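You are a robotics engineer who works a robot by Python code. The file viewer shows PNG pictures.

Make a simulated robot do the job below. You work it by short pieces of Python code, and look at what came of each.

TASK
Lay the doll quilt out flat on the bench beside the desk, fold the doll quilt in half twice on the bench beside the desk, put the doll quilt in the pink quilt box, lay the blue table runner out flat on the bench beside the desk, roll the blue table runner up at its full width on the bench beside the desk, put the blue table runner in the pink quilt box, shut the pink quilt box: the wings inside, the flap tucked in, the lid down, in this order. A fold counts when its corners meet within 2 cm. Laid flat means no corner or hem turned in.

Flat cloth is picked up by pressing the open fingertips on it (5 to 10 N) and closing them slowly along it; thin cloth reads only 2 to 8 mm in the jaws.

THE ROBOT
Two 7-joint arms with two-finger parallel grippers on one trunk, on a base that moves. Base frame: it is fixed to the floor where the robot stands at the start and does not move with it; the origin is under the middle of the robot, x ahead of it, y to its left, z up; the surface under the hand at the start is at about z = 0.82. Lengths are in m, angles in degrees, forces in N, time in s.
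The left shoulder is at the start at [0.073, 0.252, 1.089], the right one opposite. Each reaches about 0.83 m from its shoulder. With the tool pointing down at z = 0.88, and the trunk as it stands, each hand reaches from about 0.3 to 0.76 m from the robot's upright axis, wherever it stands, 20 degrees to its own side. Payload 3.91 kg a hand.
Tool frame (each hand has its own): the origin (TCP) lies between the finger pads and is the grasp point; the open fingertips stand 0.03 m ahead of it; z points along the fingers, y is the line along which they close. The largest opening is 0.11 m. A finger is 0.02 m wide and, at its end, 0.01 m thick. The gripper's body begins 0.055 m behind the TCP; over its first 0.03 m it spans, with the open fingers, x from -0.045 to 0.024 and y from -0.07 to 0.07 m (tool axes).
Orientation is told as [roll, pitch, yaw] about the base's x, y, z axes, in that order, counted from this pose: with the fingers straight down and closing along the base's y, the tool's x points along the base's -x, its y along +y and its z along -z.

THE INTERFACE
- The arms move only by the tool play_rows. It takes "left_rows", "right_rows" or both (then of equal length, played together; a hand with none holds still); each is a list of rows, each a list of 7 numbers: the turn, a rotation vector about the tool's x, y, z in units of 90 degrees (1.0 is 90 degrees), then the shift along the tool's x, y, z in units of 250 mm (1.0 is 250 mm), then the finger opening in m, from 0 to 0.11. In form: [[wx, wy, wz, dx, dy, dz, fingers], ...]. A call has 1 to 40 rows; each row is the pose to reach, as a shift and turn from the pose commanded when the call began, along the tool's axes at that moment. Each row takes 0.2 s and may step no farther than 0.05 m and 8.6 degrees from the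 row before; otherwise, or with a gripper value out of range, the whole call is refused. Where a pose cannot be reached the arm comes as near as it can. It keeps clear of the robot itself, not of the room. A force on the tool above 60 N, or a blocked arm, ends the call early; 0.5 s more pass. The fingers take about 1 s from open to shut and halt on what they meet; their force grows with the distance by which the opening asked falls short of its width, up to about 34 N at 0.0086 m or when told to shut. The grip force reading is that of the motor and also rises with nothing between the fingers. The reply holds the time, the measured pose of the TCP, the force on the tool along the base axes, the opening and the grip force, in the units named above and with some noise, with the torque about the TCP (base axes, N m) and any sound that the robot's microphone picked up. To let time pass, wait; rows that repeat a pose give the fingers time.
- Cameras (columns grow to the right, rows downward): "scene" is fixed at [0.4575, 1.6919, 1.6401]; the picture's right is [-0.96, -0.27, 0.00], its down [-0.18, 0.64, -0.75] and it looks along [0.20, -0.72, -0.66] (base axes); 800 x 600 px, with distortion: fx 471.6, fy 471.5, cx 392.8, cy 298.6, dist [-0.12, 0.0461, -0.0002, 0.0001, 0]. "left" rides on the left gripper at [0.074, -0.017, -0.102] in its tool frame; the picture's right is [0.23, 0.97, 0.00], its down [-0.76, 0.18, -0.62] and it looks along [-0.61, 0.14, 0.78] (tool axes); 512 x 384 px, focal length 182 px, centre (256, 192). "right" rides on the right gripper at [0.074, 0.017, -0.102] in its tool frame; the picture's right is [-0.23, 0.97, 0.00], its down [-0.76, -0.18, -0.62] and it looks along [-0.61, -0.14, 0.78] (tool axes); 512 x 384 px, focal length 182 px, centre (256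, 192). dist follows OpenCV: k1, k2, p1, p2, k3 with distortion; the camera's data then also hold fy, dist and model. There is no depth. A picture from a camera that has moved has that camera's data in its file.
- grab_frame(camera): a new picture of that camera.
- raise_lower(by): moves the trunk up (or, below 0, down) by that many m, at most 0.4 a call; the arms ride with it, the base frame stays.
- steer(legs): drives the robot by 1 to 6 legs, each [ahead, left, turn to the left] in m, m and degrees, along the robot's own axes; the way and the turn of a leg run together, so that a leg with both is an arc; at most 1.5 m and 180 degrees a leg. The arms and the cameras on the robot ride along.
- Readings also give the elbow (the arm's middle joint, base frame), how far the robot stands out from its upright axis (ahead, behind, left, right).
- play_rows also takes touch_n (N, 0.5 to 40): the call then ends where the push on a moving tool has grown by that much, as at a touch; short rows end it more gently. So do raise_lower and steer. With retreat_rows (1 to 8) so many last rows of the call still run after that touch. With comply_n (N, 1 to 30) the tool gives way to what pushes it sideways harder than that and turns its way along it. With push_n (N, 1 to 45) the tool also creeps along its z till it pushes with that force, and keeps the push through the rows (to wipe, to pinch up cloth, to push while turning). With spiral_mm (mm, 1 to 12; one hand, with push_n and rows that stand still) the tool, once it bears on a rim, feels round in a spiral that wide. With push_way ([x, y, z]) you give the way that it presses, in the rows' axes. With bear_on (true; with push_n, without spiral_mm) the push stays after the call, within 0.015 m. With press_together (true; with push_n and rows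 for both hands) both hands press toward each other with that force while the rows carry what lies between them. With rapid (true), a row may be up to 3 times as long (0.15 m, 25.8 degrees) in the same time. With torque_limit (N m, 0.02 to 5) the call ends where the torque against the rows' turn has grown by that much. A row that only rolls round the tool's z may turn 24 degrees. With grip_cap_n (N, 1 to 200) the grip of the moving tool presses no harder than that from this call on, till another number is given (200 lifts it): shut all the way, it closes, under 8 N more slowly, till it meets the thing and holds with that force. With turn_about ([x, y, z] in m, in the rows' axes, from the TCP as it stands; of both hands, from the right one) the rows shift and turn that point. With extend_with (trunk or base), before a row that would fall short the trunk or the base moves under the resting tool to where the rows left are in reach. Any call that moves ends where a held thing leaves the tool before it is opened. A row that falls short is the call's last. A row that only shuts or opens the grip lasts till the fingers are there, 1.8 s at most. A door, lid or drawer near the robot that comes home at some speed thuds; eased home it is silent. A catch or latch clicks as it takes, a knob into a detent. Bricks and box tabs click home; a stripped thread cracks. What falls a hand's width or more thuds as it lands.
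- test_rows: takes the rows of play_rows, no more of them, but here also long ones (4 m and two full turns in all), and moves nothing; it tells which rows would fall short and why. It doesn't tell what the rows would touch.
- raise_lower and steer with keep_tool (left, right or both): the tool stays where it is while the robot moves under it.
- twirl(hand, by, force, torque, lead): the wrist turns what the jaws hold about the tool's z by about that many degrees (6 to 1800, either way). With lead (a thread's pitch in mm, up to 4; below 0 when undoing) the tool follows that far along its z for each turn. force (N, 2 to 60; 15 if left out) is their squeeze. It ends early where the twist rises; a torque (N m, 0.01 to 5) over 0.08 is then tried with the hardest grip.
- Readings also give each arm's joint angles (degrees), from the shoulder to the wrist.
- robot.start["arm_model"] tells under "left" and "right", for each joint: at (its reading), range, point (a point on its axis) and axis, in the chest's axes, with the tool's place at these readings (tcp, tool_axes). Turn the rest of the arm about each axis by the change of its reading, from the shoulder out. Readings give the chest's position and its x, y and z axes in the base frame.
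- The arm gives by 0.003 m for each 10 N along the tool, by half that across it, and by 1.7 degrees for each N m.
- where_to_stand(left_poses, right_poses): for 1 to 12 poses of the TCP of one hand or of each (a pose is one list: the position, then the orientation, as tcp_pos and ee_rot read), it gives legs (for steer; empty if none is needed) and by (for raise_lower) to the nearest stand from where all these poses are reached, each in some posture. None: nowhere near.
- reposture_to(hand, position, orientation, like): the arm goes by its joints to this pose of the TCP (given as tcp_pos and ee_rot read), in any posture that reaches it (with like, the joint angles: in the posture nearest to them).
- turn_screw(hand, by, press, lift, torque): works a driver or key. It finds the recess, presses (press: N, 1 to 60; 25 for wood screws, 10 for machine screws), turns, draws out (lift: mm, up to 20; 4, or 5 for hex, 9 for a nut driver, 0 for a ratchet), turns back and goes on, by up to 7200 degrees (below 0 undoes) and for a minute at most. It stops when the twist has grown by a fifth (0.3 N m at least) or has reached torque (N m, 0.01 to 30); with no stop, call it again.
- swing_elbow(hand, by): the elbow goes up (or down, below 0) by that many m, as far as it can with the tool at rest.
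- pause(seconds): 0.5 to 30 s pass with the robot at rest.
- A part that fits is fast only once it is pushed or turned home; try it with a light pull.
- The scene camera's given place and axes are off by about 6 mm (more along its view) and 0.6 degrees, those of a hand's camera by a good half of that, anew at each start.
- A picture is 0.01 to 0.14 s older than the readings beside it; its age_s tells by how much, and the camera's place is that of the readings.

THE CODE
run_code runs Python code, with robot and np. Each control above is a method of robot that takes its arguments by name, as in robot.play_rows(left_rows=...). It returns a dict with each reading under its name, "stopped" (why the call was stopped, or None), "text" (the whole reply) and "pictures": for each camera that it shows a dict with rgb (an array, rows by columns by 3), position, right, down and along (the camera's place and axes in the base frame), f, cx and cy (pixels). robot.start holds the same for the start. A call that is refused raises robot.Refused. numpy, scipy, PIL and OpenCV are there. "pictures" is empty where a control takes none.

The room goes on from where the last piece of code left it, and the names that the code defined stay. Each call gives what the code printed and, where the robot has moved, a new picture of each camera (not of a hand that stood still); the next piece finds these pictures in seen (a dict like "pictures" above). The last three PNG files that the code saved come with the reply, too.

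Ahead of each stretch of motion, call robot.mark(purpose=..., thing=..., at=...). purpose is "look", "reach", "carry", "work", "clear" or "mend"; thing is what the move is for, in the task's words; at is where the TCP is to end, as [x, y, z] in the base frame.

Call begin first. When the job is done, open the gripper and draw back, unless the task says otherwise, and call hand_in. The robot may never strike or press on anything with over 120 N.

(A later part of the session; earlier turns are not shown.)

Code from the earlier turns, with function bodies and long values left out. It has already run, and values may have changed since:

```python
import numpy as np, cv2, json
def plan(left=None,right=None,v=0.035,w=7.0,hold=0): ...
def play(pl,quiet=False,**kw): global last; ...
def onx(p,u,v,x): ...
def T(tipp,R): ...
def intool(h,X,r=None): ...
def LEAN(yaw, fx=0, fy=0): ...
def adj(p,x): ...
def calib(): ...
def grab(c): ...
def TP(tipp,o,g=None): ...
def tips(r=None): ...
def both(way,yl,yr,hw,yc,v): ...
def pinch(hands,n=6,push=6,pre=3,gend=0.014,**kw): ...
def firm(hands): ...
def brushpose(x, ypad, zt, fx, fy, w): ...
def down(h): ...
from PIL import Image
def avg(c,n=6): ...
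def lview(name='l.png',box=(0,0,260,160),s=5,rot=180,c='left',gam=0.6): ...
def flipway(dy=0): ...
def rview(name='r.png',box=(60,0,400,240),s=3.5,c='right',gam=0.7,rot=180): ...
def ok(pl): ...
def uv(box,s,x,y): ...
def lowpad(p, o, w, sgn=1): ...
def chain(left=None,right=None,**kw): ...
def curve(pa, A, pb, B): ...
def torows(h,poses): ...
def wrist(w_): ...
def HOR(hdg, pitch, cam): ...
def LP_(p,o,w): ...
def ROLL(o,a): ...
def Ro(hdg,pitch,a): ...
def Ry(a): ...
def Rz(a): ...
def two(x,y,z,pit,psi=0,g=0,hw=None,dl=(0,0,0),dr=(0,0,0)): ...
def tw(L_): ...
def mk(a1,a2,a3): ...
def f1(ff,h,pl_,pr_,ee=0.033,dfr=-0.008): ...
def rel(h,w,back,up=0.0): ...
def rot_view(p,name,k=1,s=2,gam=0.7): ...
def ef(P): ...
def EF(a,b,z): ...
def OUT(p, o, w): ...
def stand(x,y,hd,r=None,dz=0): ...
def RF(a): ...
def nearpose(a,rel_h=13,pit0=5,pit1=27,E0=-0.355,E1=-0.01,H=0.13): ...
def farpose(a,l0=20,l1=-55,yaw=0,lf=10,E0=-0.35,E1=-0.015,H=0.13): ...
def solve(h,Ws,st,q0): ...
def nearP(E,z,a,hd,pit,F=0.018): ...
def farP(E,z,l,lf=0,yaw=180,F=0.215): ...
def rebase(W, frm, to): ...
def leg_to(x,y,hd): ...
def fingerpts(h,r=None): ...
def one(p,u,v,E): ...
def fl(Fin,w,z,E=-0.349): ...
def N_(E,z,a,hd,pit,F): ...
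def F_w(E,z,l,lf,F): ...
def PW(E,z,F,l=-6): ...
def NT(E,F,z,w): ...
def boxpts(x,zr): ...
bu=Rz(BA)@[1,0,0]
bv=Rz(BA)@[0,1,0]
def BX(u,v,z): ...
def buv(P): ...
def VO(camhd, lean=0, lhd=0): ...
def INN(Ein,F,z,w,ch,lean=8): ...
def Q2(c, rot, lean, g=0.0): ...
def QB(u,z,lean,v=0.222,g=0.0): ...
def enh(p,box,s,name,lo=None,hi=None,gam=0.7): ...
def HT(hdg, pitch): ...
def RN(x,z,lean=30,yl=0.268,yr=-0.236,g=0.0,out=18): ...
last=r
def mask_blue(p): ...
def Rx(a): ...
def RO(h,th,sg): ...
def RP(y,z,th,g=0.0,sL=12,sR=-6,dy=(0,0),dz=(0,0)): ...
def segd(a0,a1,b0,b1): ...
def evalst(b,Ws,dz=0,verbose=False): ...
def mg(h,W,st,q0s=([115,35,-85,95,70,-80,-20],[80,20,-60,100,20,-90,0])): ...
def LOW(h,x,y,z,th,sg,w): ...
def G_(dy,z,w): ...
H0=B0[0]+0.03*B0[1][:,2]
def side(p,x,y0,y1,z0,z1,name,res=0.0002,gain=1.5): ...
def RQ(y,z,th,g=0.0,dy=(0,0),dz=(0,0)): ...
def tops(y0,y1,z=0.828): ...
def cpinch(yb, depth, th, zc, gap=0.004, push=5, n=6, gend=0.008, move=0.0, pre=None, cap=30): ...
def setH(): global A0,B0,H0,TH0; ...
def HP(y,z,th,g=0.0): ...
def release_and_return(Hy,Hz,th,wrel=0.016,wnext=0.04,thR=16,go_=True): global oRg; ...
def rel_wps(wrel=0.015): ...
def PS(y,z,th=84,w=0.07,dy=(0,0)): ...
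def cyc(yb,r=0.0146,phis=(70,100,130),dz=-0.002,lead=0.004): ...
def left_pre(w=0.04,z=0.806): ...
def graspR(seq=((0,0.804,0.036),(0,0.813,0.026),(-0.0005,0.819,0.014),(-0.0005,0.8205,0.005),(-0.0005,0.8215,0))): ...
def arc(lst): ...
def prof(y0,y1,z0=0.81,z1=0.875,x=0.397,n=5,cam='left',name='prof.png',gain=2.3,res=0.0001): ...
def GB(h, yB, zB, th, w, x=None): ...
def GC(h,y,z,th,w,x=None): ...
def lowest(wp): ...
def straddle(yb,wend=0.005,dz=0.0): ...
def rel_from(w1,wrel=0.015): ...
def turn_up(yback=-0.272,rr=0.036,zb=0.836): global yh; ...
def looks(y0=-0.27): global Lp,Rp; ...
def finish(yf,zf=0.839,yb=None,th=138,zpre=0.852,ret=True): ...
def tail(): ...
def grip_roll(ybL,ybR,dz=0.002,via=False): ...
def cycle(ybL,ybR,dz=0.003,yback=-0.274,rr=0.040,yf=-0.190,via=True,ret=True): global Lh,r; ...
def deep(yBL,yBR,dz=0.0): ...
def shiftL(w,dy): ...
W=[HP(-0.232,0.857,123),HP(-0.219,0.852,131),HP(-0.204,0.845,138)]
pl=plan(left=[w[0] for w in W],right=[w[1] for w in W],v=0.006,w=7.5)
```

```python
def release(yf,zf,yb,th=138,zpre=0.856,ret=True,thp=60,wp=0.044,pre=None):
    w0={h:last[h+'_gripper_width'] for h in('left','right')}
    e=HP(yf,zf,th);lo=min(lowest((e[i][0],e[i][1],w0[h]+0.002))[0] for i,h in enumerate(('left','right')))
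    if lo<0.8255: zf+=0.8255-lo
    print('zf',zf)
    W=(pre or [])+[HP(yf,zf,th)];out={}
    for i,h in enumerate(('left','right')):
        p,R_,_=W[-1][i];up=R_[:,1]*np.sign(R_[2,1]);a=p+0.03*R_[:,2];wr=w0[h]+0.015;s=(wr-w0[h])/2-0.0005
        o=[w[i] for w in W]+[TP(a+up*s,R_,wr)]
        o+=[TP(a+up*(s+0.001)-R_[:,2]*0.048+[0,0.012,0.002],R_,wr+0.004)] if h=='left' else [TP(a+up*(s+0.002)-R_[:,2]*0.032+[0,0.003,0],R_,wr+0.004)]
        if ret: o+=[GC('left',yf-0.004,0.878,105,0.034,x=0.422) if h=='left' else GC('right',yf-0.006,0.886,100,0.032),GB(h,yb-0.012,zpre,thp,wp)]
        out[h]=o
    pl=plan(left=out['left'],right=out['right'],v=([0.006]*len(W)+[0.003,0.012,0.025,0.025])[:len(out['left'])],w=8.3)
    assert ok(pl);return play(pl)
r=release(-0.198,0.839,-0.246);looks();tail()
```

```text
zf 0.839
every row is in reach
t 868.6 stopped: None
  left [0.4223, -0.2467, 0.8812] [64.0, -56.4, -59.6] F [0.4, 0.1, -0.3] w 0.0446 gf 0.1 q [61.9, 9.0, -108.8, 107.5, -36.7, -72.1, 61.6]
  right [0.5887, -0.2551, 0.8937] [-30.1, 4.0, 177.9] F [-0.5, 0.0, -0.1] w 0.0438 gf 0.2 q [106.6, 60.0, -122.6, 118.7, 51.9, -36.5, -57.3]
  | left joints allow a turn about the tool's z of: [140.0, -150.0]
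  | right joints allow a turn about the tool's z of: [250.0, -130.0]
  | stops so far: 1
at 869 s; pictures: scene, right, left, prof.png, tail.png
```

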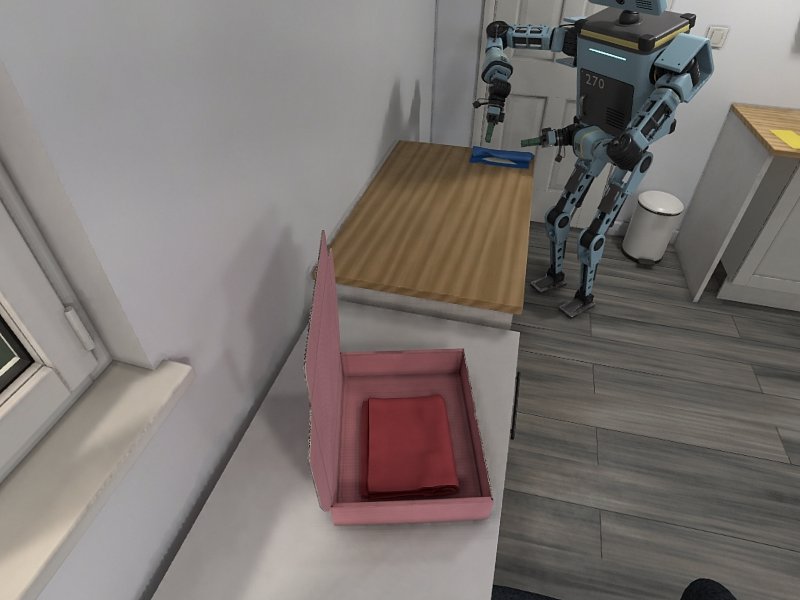

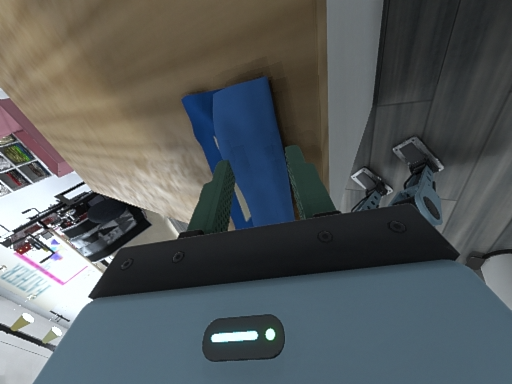

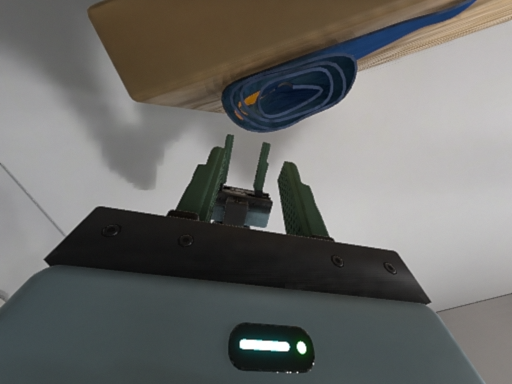

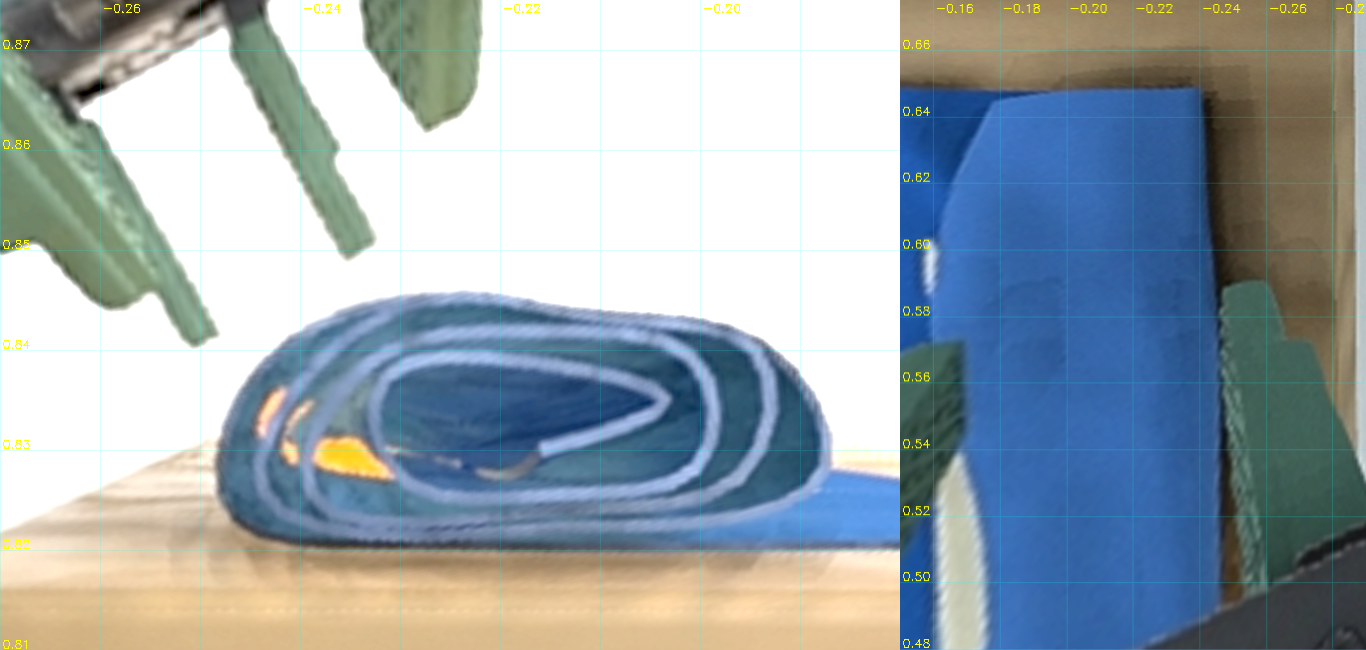

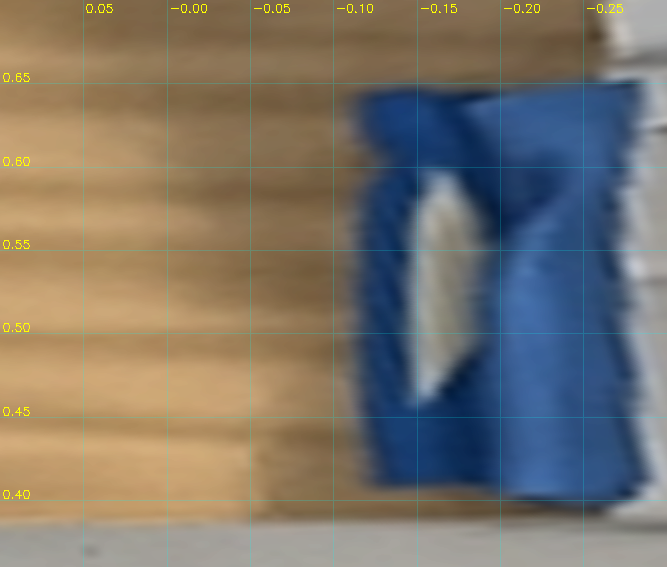

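```python
r=deep(-0.2490,-0.2475,dz=0.0005)
print(r['left_gripper_width'],r['right_gripper_width'])
if min(r['left_gripper_width'],r['right_gripper_width'])>0.0018 and r['stopped'] is None:
    setH()
    W=[HP(-0.240,0.837,80),HP(-0.261,0.840,76),HP(-0.255,0.852,86),HP(-0.246,0.860,100),HP(-0.237,0.862,114)]
    robot.mark(purpose='work',thing='blue table runner',at=[float(x) for x in HP(-0.198,0.839,138)[1][0]])
    pl=plan(left=[w[0] for w in W],right=[w[1] for w in W],v=0.010,w=7.5)
    if ok(pl): r=play(pl)
Lp=prof(-0.28,-0.19)
```

```text
every row is in reach
t 871.9 stopped: None
  left [0.4234, -0.2221, 0.8531] [6.9, -74.0, -6.4] F [1.0, 0.7, 6.0] w 0.0056 gf 31.9 q [58.4, 16.3, -103.2, 105.4, -38.7, -54.6, 87.8]
  right [0.5872, -0.2211, 0.8641] [-1.8, 4.7, -180.0] F [0.2, -0.9, 1.7] w 0.0019 gf 34.1 q [109.0, 37.1, -124.3, 100.7, 79.9, -57.5, -68.5]
  | left joints allow a turn about the tool's z of: [300.0, -160.0]
  | right joints allow a turn about the tool's z of: [240.0, -100.0]
  | stops so far: 1
0.0056 0.0019
every row is in reach
t 874.8 stopped: None
  left [0.4237, -0.2307, 0.8772] [-58.5, -61.5, 54.9] F [0.4, 0.0, -0.1] w 0.0053 gf 29.8 q [54.8, 19.5, -95.9, 109.1, -36.0, -43.7, 105.0]
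  right [0.5878, -0.2254, 0.8895] [24.1, 4.3, -177.8] F [0.7, -0.1, -0.1] w 0.0019 gf 33.5 q [107.8, 25.0, -121.7, 85.3, 95.3, -83.7, -78.5]
  | left joints allow a turn about the tool's z of: [330.0, -150.0]
  | right joints allow a turn about the tool's z of: [250.0, -90.0]
  | stops so far: 1
at 875 s; pictures: scene, right, left, prof.png
```

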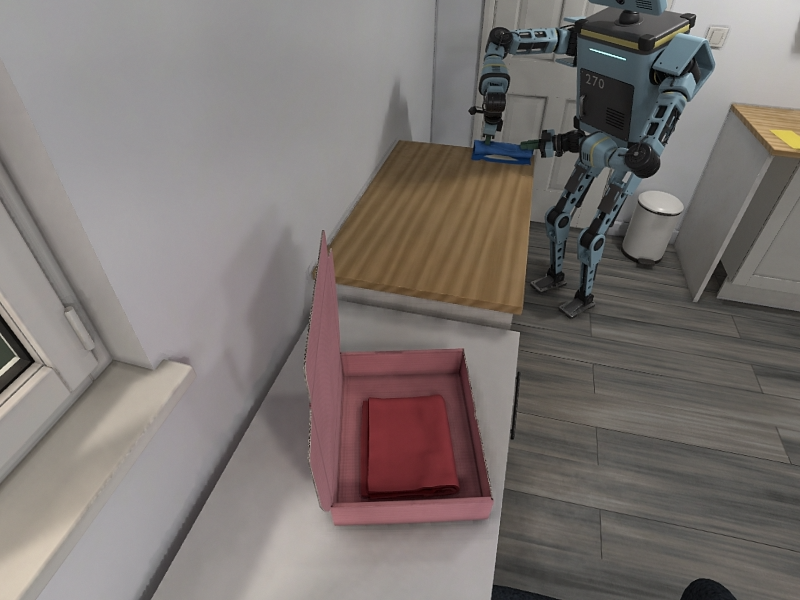

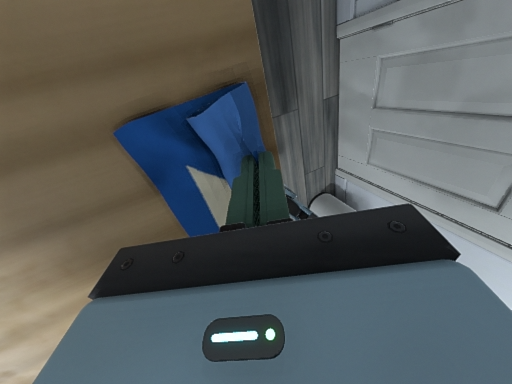

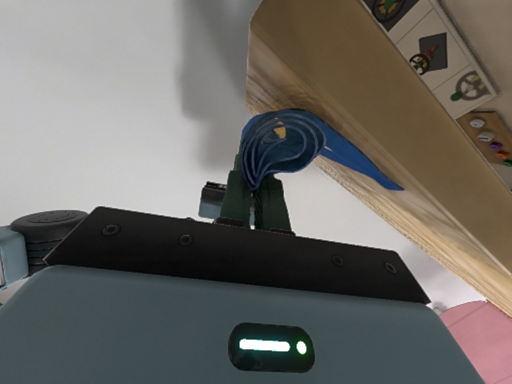

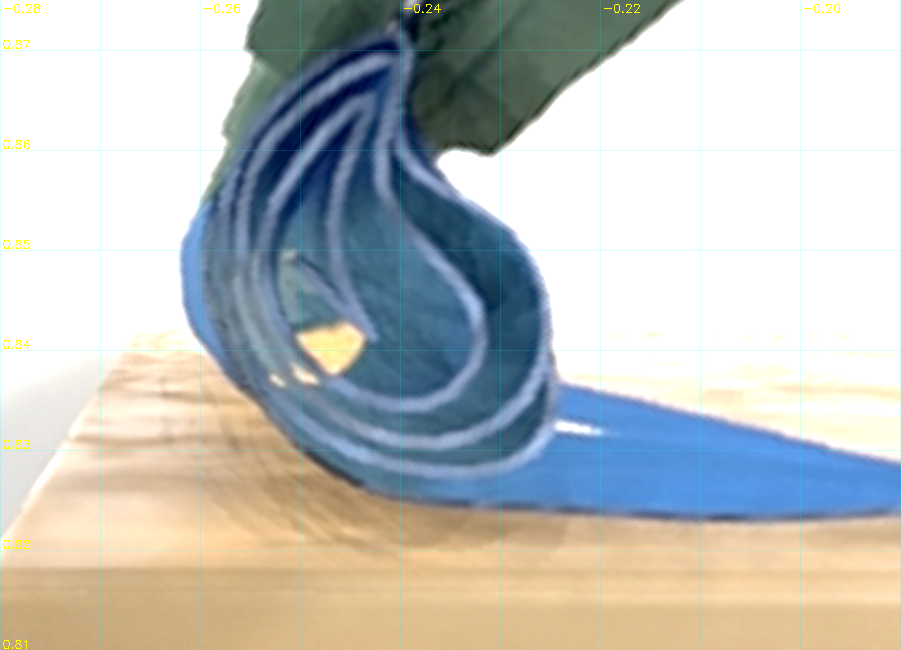

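```python
r=release(-0.198,0.840,-0.246,pre=[HP(-0.231,0.857,122),HP(-0.218,0.852,130),HP(-0.205,0.845,137)]);looks();tail()
```

```text
zf 0.84
every row is in reach
t 881.5 stopped: None
  left [0.4234, -0.2463, 0.8804] [64.8, -56.4, -60.4] F [0.2, 0.0, 0.7] w 0.044 gf 0.2 q [62.4, 8.9, -109.4, 107.4, -37.1, -72.1, 62.1]
  right [0.5876, -0.2547, 0.8944] [-30.3, 4.5, 177.7] F [0.6, -0.3, 0.3] w 0.0436 gf 0.1 q [103.8, 60.8, -119.1, 118.9, 51.3, -38.0, -58.1]
  | left joints allow a turn about the tool's z of: [140.0, -150.0]
  | right joints allow a turn about the tool's z of: [250.0, -130.0]
  | stops so far: 1
at 882 s; pictures: scene, right, left, prof.png, tail.png
```

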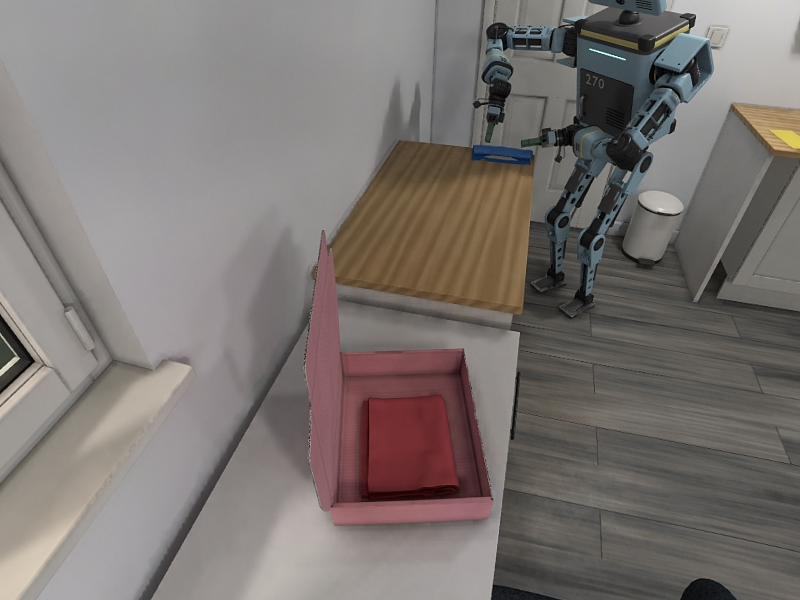

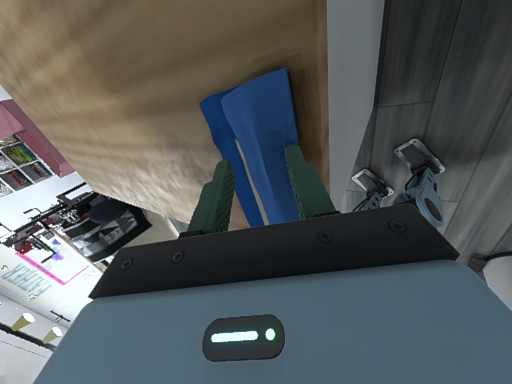

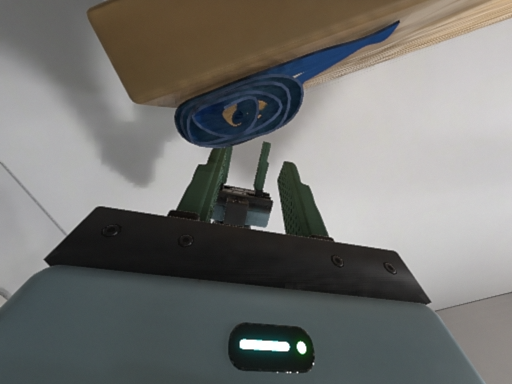

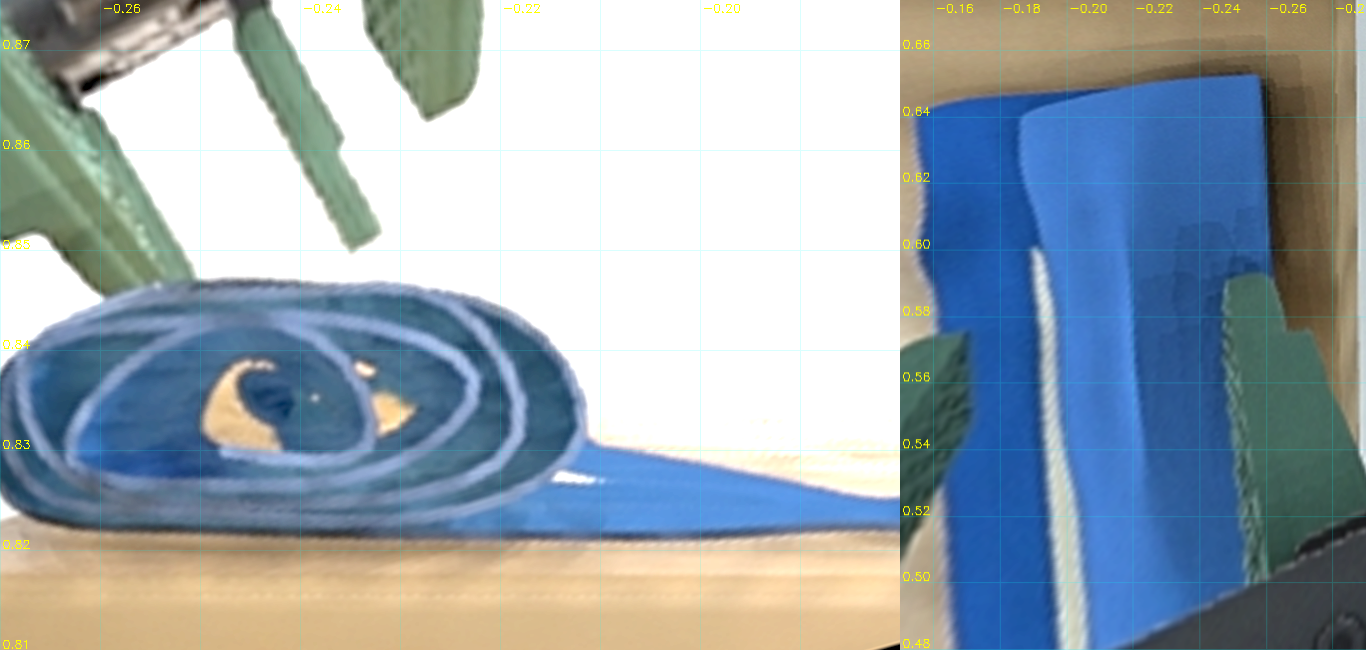

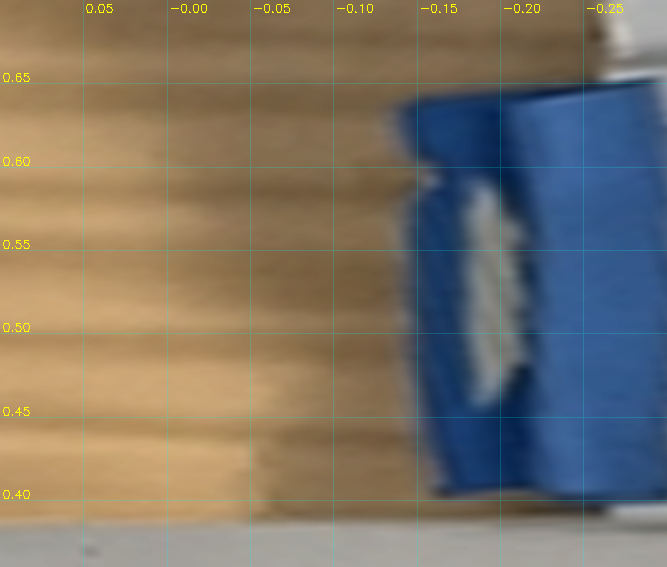

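```python
S=[(-0.010,0.844,56,0.046),(-0.004,0.8283,56,0.044),(0.001,0.8278,61,0.035),(0.007,0.8295,67,0.026),(0.014,0.8325,73,0.016),(0.020,0.834,78,0.008),(0.024,0.8345,78,0.0)]
yb={'left':-0.2690,'right':-0.2640}
W={h:[GB(h,yb[h]+dy,z,th,w) for dy,z,th,w in S] for h in yb}
robot.mark(purpose='reach',thing='blue table runner',at=[float(x) for x in W['right'][-1][0]])
pl=plan(left=W['left'],right=W['right'],v=[0.012,0.008,0.003,0.004,0.004,0.004,0.004],hold=1)
if ok(pl): r=play(pl)
Lp=prof(-0.29,-0.20,name='a.png',res=0.00015)
if min(r['left_gripper_width'],r['right_gripper_width'])>0.0018 and r['stopped'] is None:
    setH();print(H0)
    W=[HP(-0.236,0.847,84),HP(-0.224,0.859,96),HP(-0.208,0.865,112)]
    W=[shiftL(w,d) for w,d in zip(W,(0.002,0.005,0.008))]
    robot.mark(purpose='work',thing='blue table runner',at=[float(x) for x in HP(-0.165,0.840,133)[1][0]])
    pl=plan(left=[w[0] for w in W],right=[w[1] for w in W],v=0.008,w=7.5)
    if ok(pl): r=play(pl)
Lp=prof(-0.25,-0.15)
```

```text
every row is in reach
t 885.4 stopped: None
  left [0.4237, -0.2494, 0.8515] [37.3, -70.5, -35.6] F [0.2, -0.8, 4.8] w 0.0065 gf 31.0 q [58.7, 11.2, -107.1, 103.8, -39.2, -62.1, 80.0]
  right [0.5875, -0.2457, 0.8655] [-12.4, 4.9, 179.3] F [0.2, -0.7, 4.6] w 0.0048 gf 33.4 q [107.4, 47.7, -123.4, 110.0, 67.4, -49.9, -63.7]
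  | left joints allow a turn about the tool's z of: [290.0, -140.0]
  | right joints allow a turn about the tool's z of: [250.0, -110.0]
  | stops so far: 1
[ 0.59   -0.2402  0.8353]
every row is in reach
t 888.0 stopped: None
  left [0.4238, -0.1972, 0.8809] [-55.9, -62.8, 52.7] F [0.0, -0.3, -0.6] w 0.0057 gf 27.7 q [57.3, 23.3, -95.3, 110.1, -34.5, -41.7, 104.5]
  right [0.588, -0.1963, 0.8926] [22.0, 4.7, -177.9] F [-1.0, -0.2, 0.1] w 0.0036 gf 28.7 q [108.2, 20.9, -122.3, 80.5, 97.3, -82.1, -79.9]
  | left joints allow a turn about the tool's z of: [330.0, -170.0]
  | right joints allow a turn about the tool's z of: [250.0, -90.0]
  | stops so far: 1
at 888 s; pictures: scene, right, left, a.png, prof.png
```

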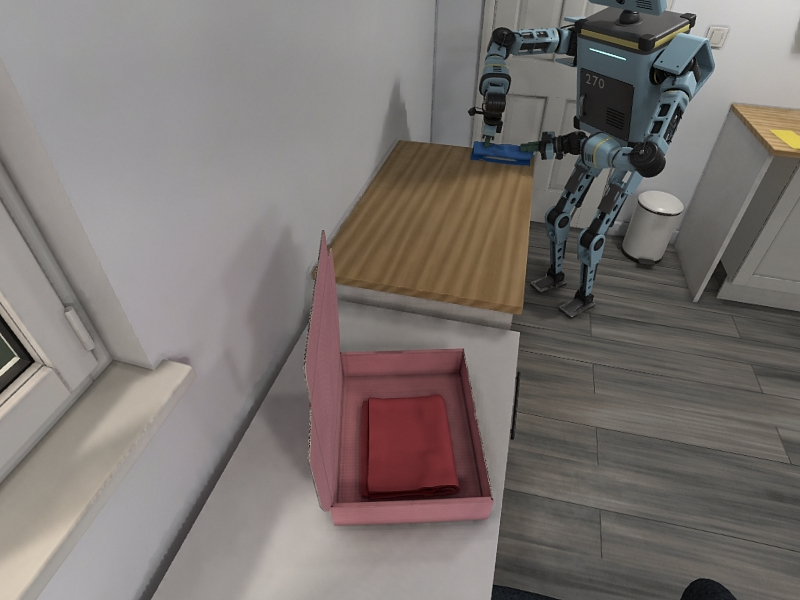

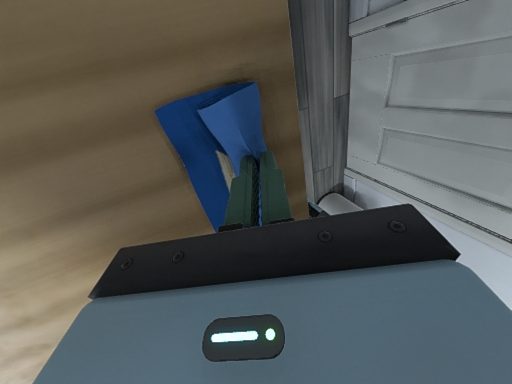

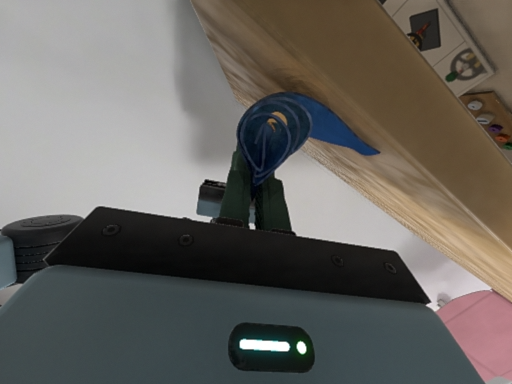

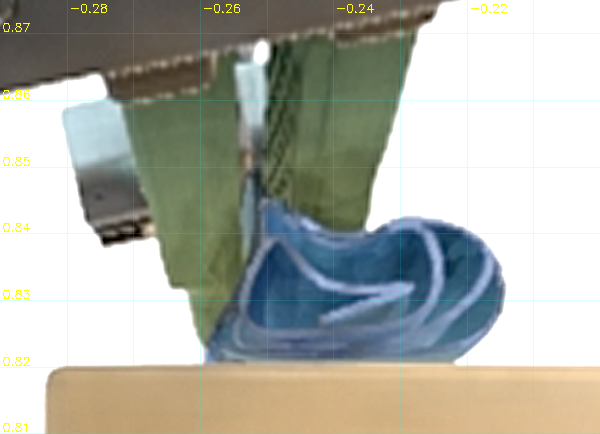

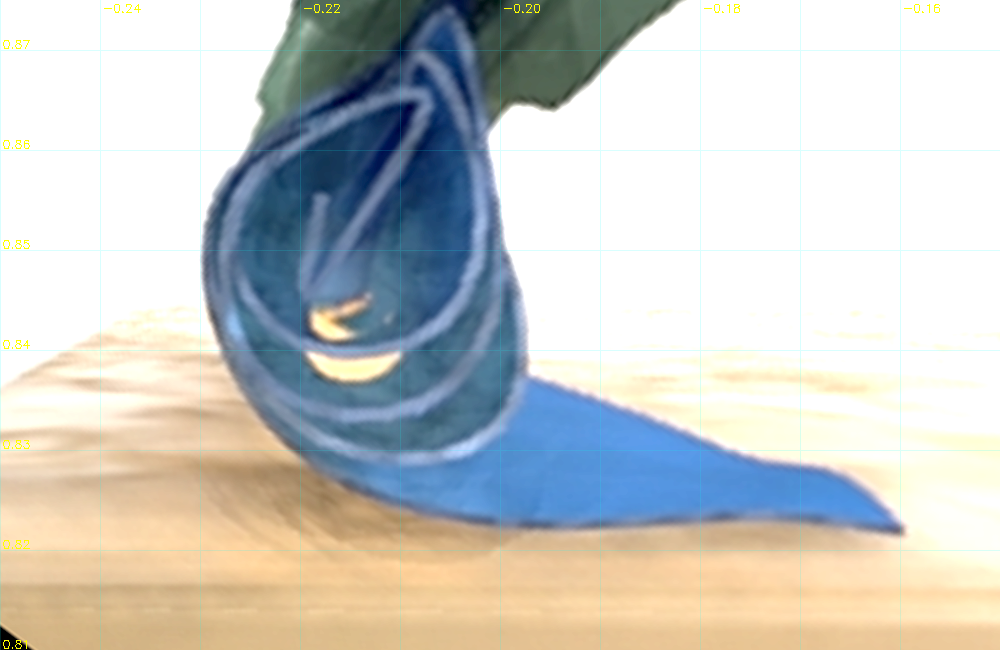

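```python
setH();print(H0,TH0)
r=release(-0.158,0.839,None,th=131,ret=False,pre=[HP(-0.199,0.860,120),HP(-0.185,0.854,127),HP(-0.170,0.847,131)])
Lp=prof(-0.23,-0.13);Rp=grab('right');tail()
```

```text
[ 0.59  -0.208  0.865] 111.99999999999999
zf 0.839
every row is in reach
t 893.2 stopped: None
  left [0.3759, -0.1271, 0.869] [-72.3, -46.5, 66.4] F [0.0, -0.1, 0.6] w 0.0243 gf 0.0 q [46.7, 37.3, -81.4, 111.2, -43.7, -19.8, 125.8]
  right [0.5847, -0.1211, 0.8911] [41.3, 3.5, -176.5] F [-0.8, -0.7, 0.5] w 0.022 gf 0.1 q [91.5, -13.6, -124.4, 12.4, 98.9, -106.9, -111.9]
  | left joints allow a turn about the tool's z of: [350.0, -190.0]
  | right joints allow a turn about the tool's z of: [280.0, -60.0]
  | stops so far: 1
at 893 s; pictures: scene, right, left, prof.png, tail.png
```

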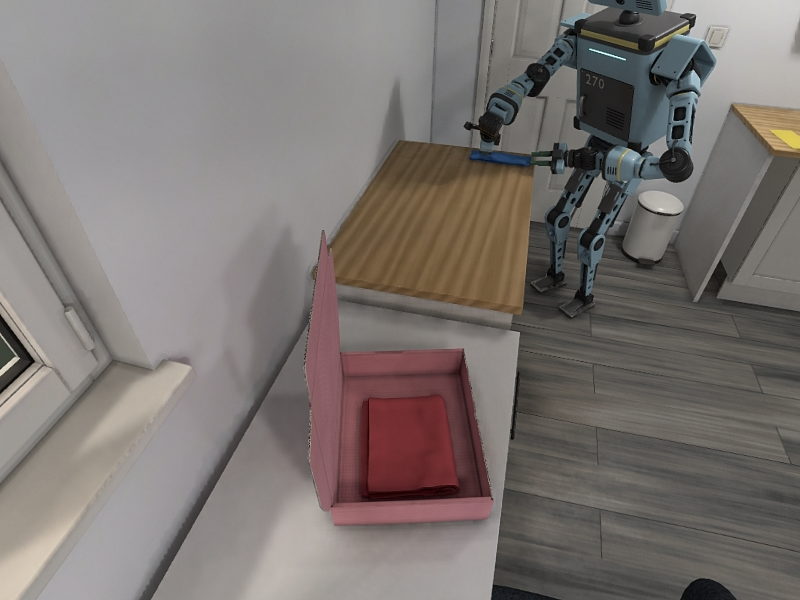

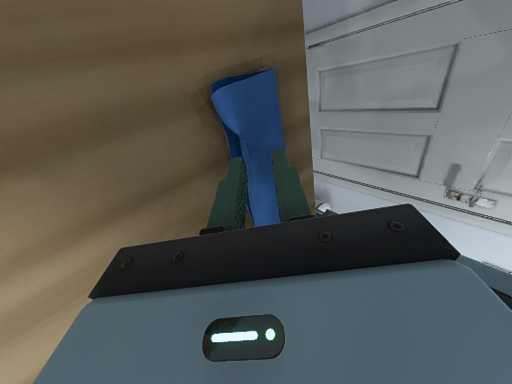

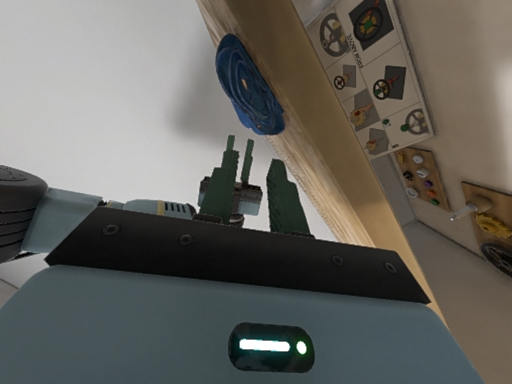

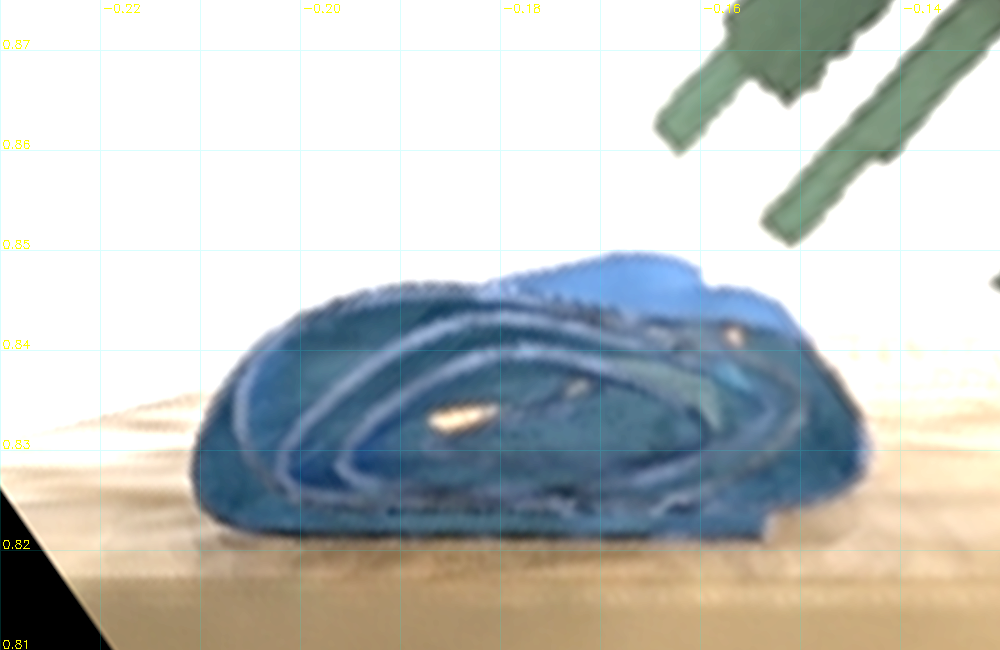

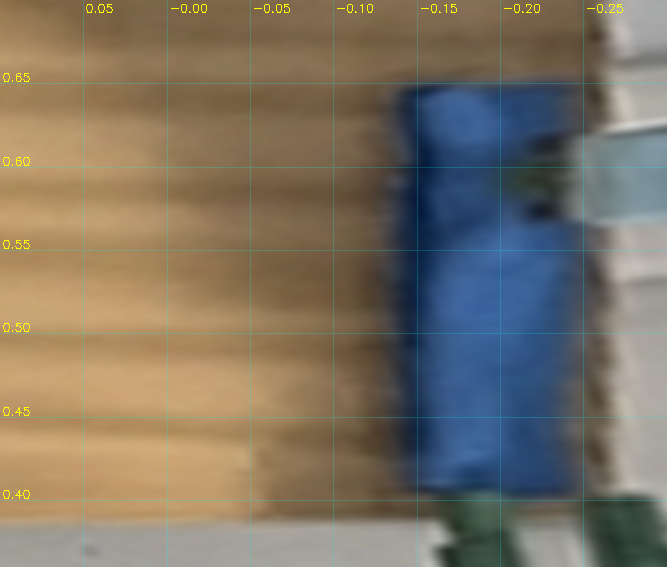

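```python
EZ=np.array([0,0,1.]);UH,ZH=0.294,0.8195;VH={'right':0.016,'left':0.366}
def LF(al):
    a=np.radians(al);return -np.cos(a)*bu+np.sin(a)*EZ,-np.sin(a)*bu-np.cos(a)*EZ
def LPt(al,r_,v,n=0.0):
    rh,nh=LF(al);return BX(UH,v,ZH)+r_*rh+n*nh
def WG(h,al,ph,w,lam=25,rg=0.238,rho=0.036,camout=True):
    # tips at (rg,rho) on the wing folded by ph, lid at al
    rh,nh=LF(al);s=bv*(1 if h=='left' else -1);wd=np.cos(np.radians(ph))*s+np.sin(np.radians(ph))*nh;l=np.radians(lam)
    z=-(np.cos(l)*rh+np.sin(l)*wd);x=(-np.sin(l)*rh+np.cos(l)*wd)*(1 if camout else -1);o=np.stack([x,np.cross(z,x),z],1)
    return TP(LPt(al,rg,VH[h])+rho*wd,o,w)
seq=[(90,0),(80,0),(72,25),(64,50),(55,75),(45,95),(32,96),(18,96)]
def path_margin(b,dz,lam,seq=seq):
    st=stand(*b,dz=dz);out={}
    for h in('left','right'):
        Ws=[WG(h,a,p,0,lam) for a,p in seq];best=None
        for q0 in ([115,35,-85,95,70,-80,-20],[80,20,-60,100,20,-90,0],[60,20,-20,60,0,-60,90],[60,20,-20,60,0,-60,-90],[90,20,-90,60,90,-60,0],[60,20,0,60,0,60,0]):
            s=solve(h,Ws[::-1],st,q0)[::-1];m=[round(x[2]) if x[1]<0.05 else -round(x[1],1) for x in s];jump=max(np.abs(s[i][0]-s[i+1][0]).max() for i in range(len(s)-1))
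            sc=min(m[1:])-(100 if jump>70 else 0)
            if best is None or sc>best[0]: best=(sc,m,s[1][0].round(),s[-1][0].round())
        out[h]=best
    return out
for d in(0.43,0.38):
    b=BX(-d,0.191,0)
    for dz in(0,-0.08):
        o=path_margin((b[0],b[1],17.7),dz,25);print(d,dz,b[:2].round(3));[print('  ',h,o[h]) for h in o]
```

```text
0.43 0 [0.04  0.951]
   left (21, [-3.5, 32, 54, 34, 22, 21, 28, 31], array([102.,  23., -71.,  42.,  96., -83., -75.]), array([ 50.,  35., -94.,  98., -65., -84., 121.]))
   right (20, [-3.4, 32, 55, 33, 21, 20, 27, 31], array([102.,  25., -71.,  43.,  96., -83., -76.]), array([ 50.,  36., -94.,  99., -65., -84., 122.]))
0.43 -0.08 [0.04  0.951]
   left (14, [-4.1, 26, 49, 33, 18, 14, 16, 20], array([111.,  21., -74.,  36., 100., -88., -76.]), array([  69.,   38., -109.,  114.,  -52.,  -95.,  117.]))
   right (13, [-4.0, 26, 50, 33, 18, 13, 16, 20], array([112.,  22., -75.,  36., 101., -88., -76.]), array([  69.,   40., -109.,  114.,  -52.,  -95.,  118.]))
0.38 0 [0.087 0.967]
   left (12, [-0.2, 35, 44, 22, 12, 12, 21, 25], array([ 99.,  35., -72.,  66.,  96., -80., -63.]), array([ 48.,  37., -98., 104., -68., -90., 119.]))
   right (11, [-0.1, 43, 44, 22, 11, 12, 17, 11], array([109.,  38., -91.,  66., 110., -72., -66.]), array([  65.,   33., -121.,  105.,  -56., -104.,  127.]))
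0.38 -0.08 [0.087 0.967]
   left (5, [-0.8, 21, 37, 22, 8, 5, 9, 24], array([101.,  31., -57.,  62.,  89., -94., -62.]), array([ 46.,  42., -89., 120., -66., -87., 106.]))
   right (4, [-0.7, 29, 45, 22, 7, 4, 8, 13], array([110.,  35., -75.,  63., 102., -86., -63.]), array([  67.,   40., -114.,  120.,  -57., -102.,  115.]))
at 893 s; pictures: none, as the robot has not moved
```

```python
SV={'left':7,'right':-4};XV={'left':0.458,'right':0.592}
def VP(h,y,z,w,th=90): return TP([XV[h],y,z],RO(h,th,SV[h]),w)
Wl=[TP([0.412,-0.150,0.892],RO('left',112,45),0.05),VP('left',-0.177,0.878,0.086)]
Wr=[TP([0.590,-0.158,0.886],RO('right',112,1),0.05),VP('right',-0.177,0.878,0.086)]
robot.mark(purpose='reach',thing='blue table runner',at=[float(x) for x in VP('right',-0.177,0.8235,0.086)[0]])
pl=plan(left=Wl,right=Wr,v=0.02,w=7.0);print(len(pl['left']))
if ok(pl): r=play(pl)
Lp=avg('left',3);Rp=avg('right',3);tops(-0.27,-0.09,0.832)
```

```text
12
every row is in reach
t 896.1 stopped: None
  left [0.4547, -0.1775, 0.907] [-0.2, -6.7, 0.0] F [-0.4, 0.1, 0.1] w 0.0865 gf 0.1 q [117.1, -9.5, -125.2, 87.6, 99.3, -49.5, 48.0]
  right [0.5954, -0.1786, 0.9073] [0.1, -4.2, -179.9] F [-0.3, 0.2, 0.2] w 0.0864 gf 0.0 q [106.9, 34.2, -113.4, 88.6, 95.9, -66.8, -83.6]
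  | left joints allow a turn about the tool's z of: [220.0, -120.0]
  | right joints allow a turn about the tool's z of: [260.0, -80.0]
  | stops so far: 1
at 896 s; pictures: scene, right, left, tops.png
```

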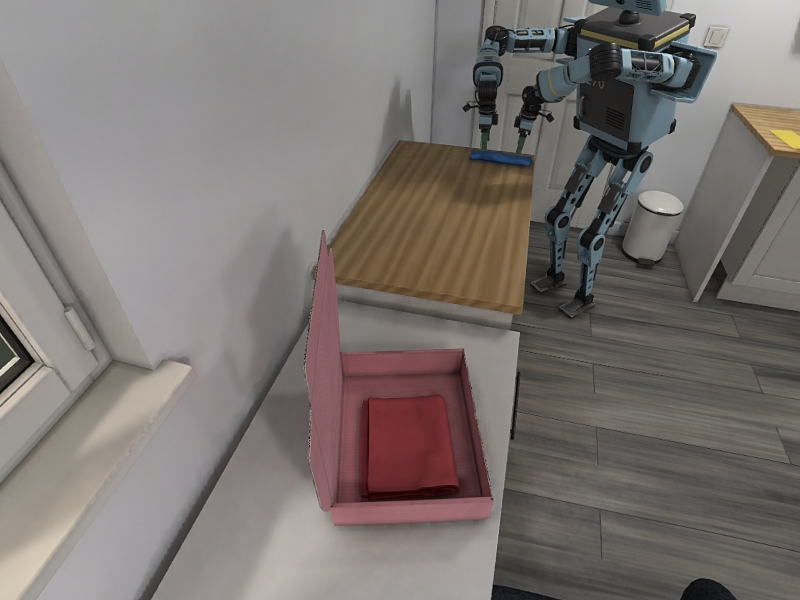

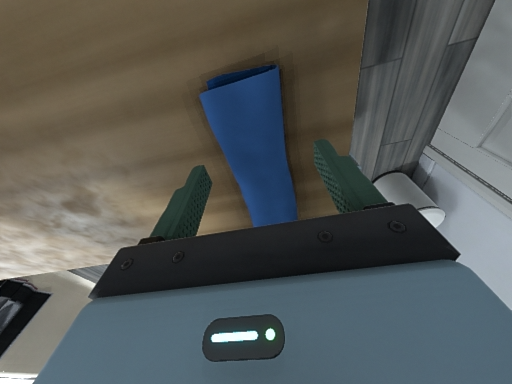

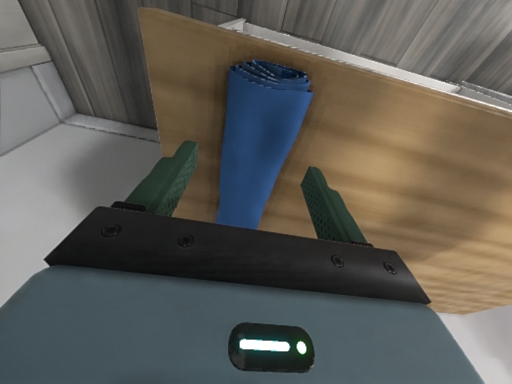

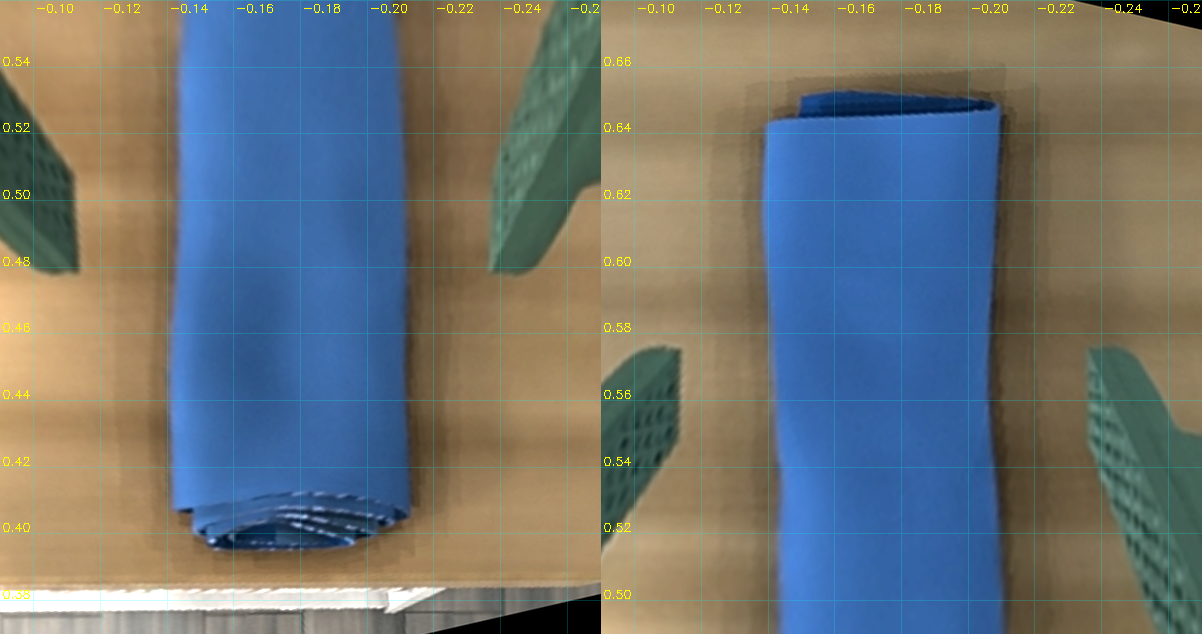

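```python
yc={'left':-0.1770,'right':-0.1740}
S=[(0.8245,0.084),(0.8240,0.068),(0.8275,0.056),(0.8320,0.045),(0.8365,0.035),(0.8405,0.026),(0.8425,0.018),(0.8430,0.0)]
W={h:[VP(h,yc[h],z,w) for z,w in S] for h in yc}
pl=plan(left=W['left'],right=W['right'],v=[0.014,0.001,0.002,0.0025,0.0025,0.0025,0.0015,0.002],hold=2);print(len(pl['left']))
if ok(pl): r=play(pl,grip_cap_n=14)
Lp=avg('left',2);Rp=avg('right',2)
c=np.concatenate([Lp['rgb'][30:240,160:360],Rp['rgb'][30:240,160:360]],1);c=(np.clip(c/255*1.8,0,1)**0.8*255).astype(np.uint8);Image.fromarray(c).resize((1400,735),Image.BICUBIC).save('a.png')
```

```text
18
every row is in reach
t 902.2 stopped: None
  left [0.4546, -0.1773, 0.8722] [0.0, -6.9, 0.0] F [0.7, -0.8, 2.2] w 0.0141 gf 10.4 q [108.5, -7.7, -122.0, 84.9, 90.0, -53.3, 49.2]
  right [0.5939, -0.1737, 0.8743] [0.0, -4.1, -179.8] F [-0.3, -0.1, 1.0] w 0.015 gf 12.8 q [103.7, 32.2, -114.9, 85.4, 94.6, -63.4, -84.2]
  | left joints allow a turn about the tool's z of: [220.0, -120.0]
  | right joints allow a turn about the tool's z of: [260.0, -80.0]
  | stops so far: 1
at 903 s; pictures: scene, right, left, a.png
```

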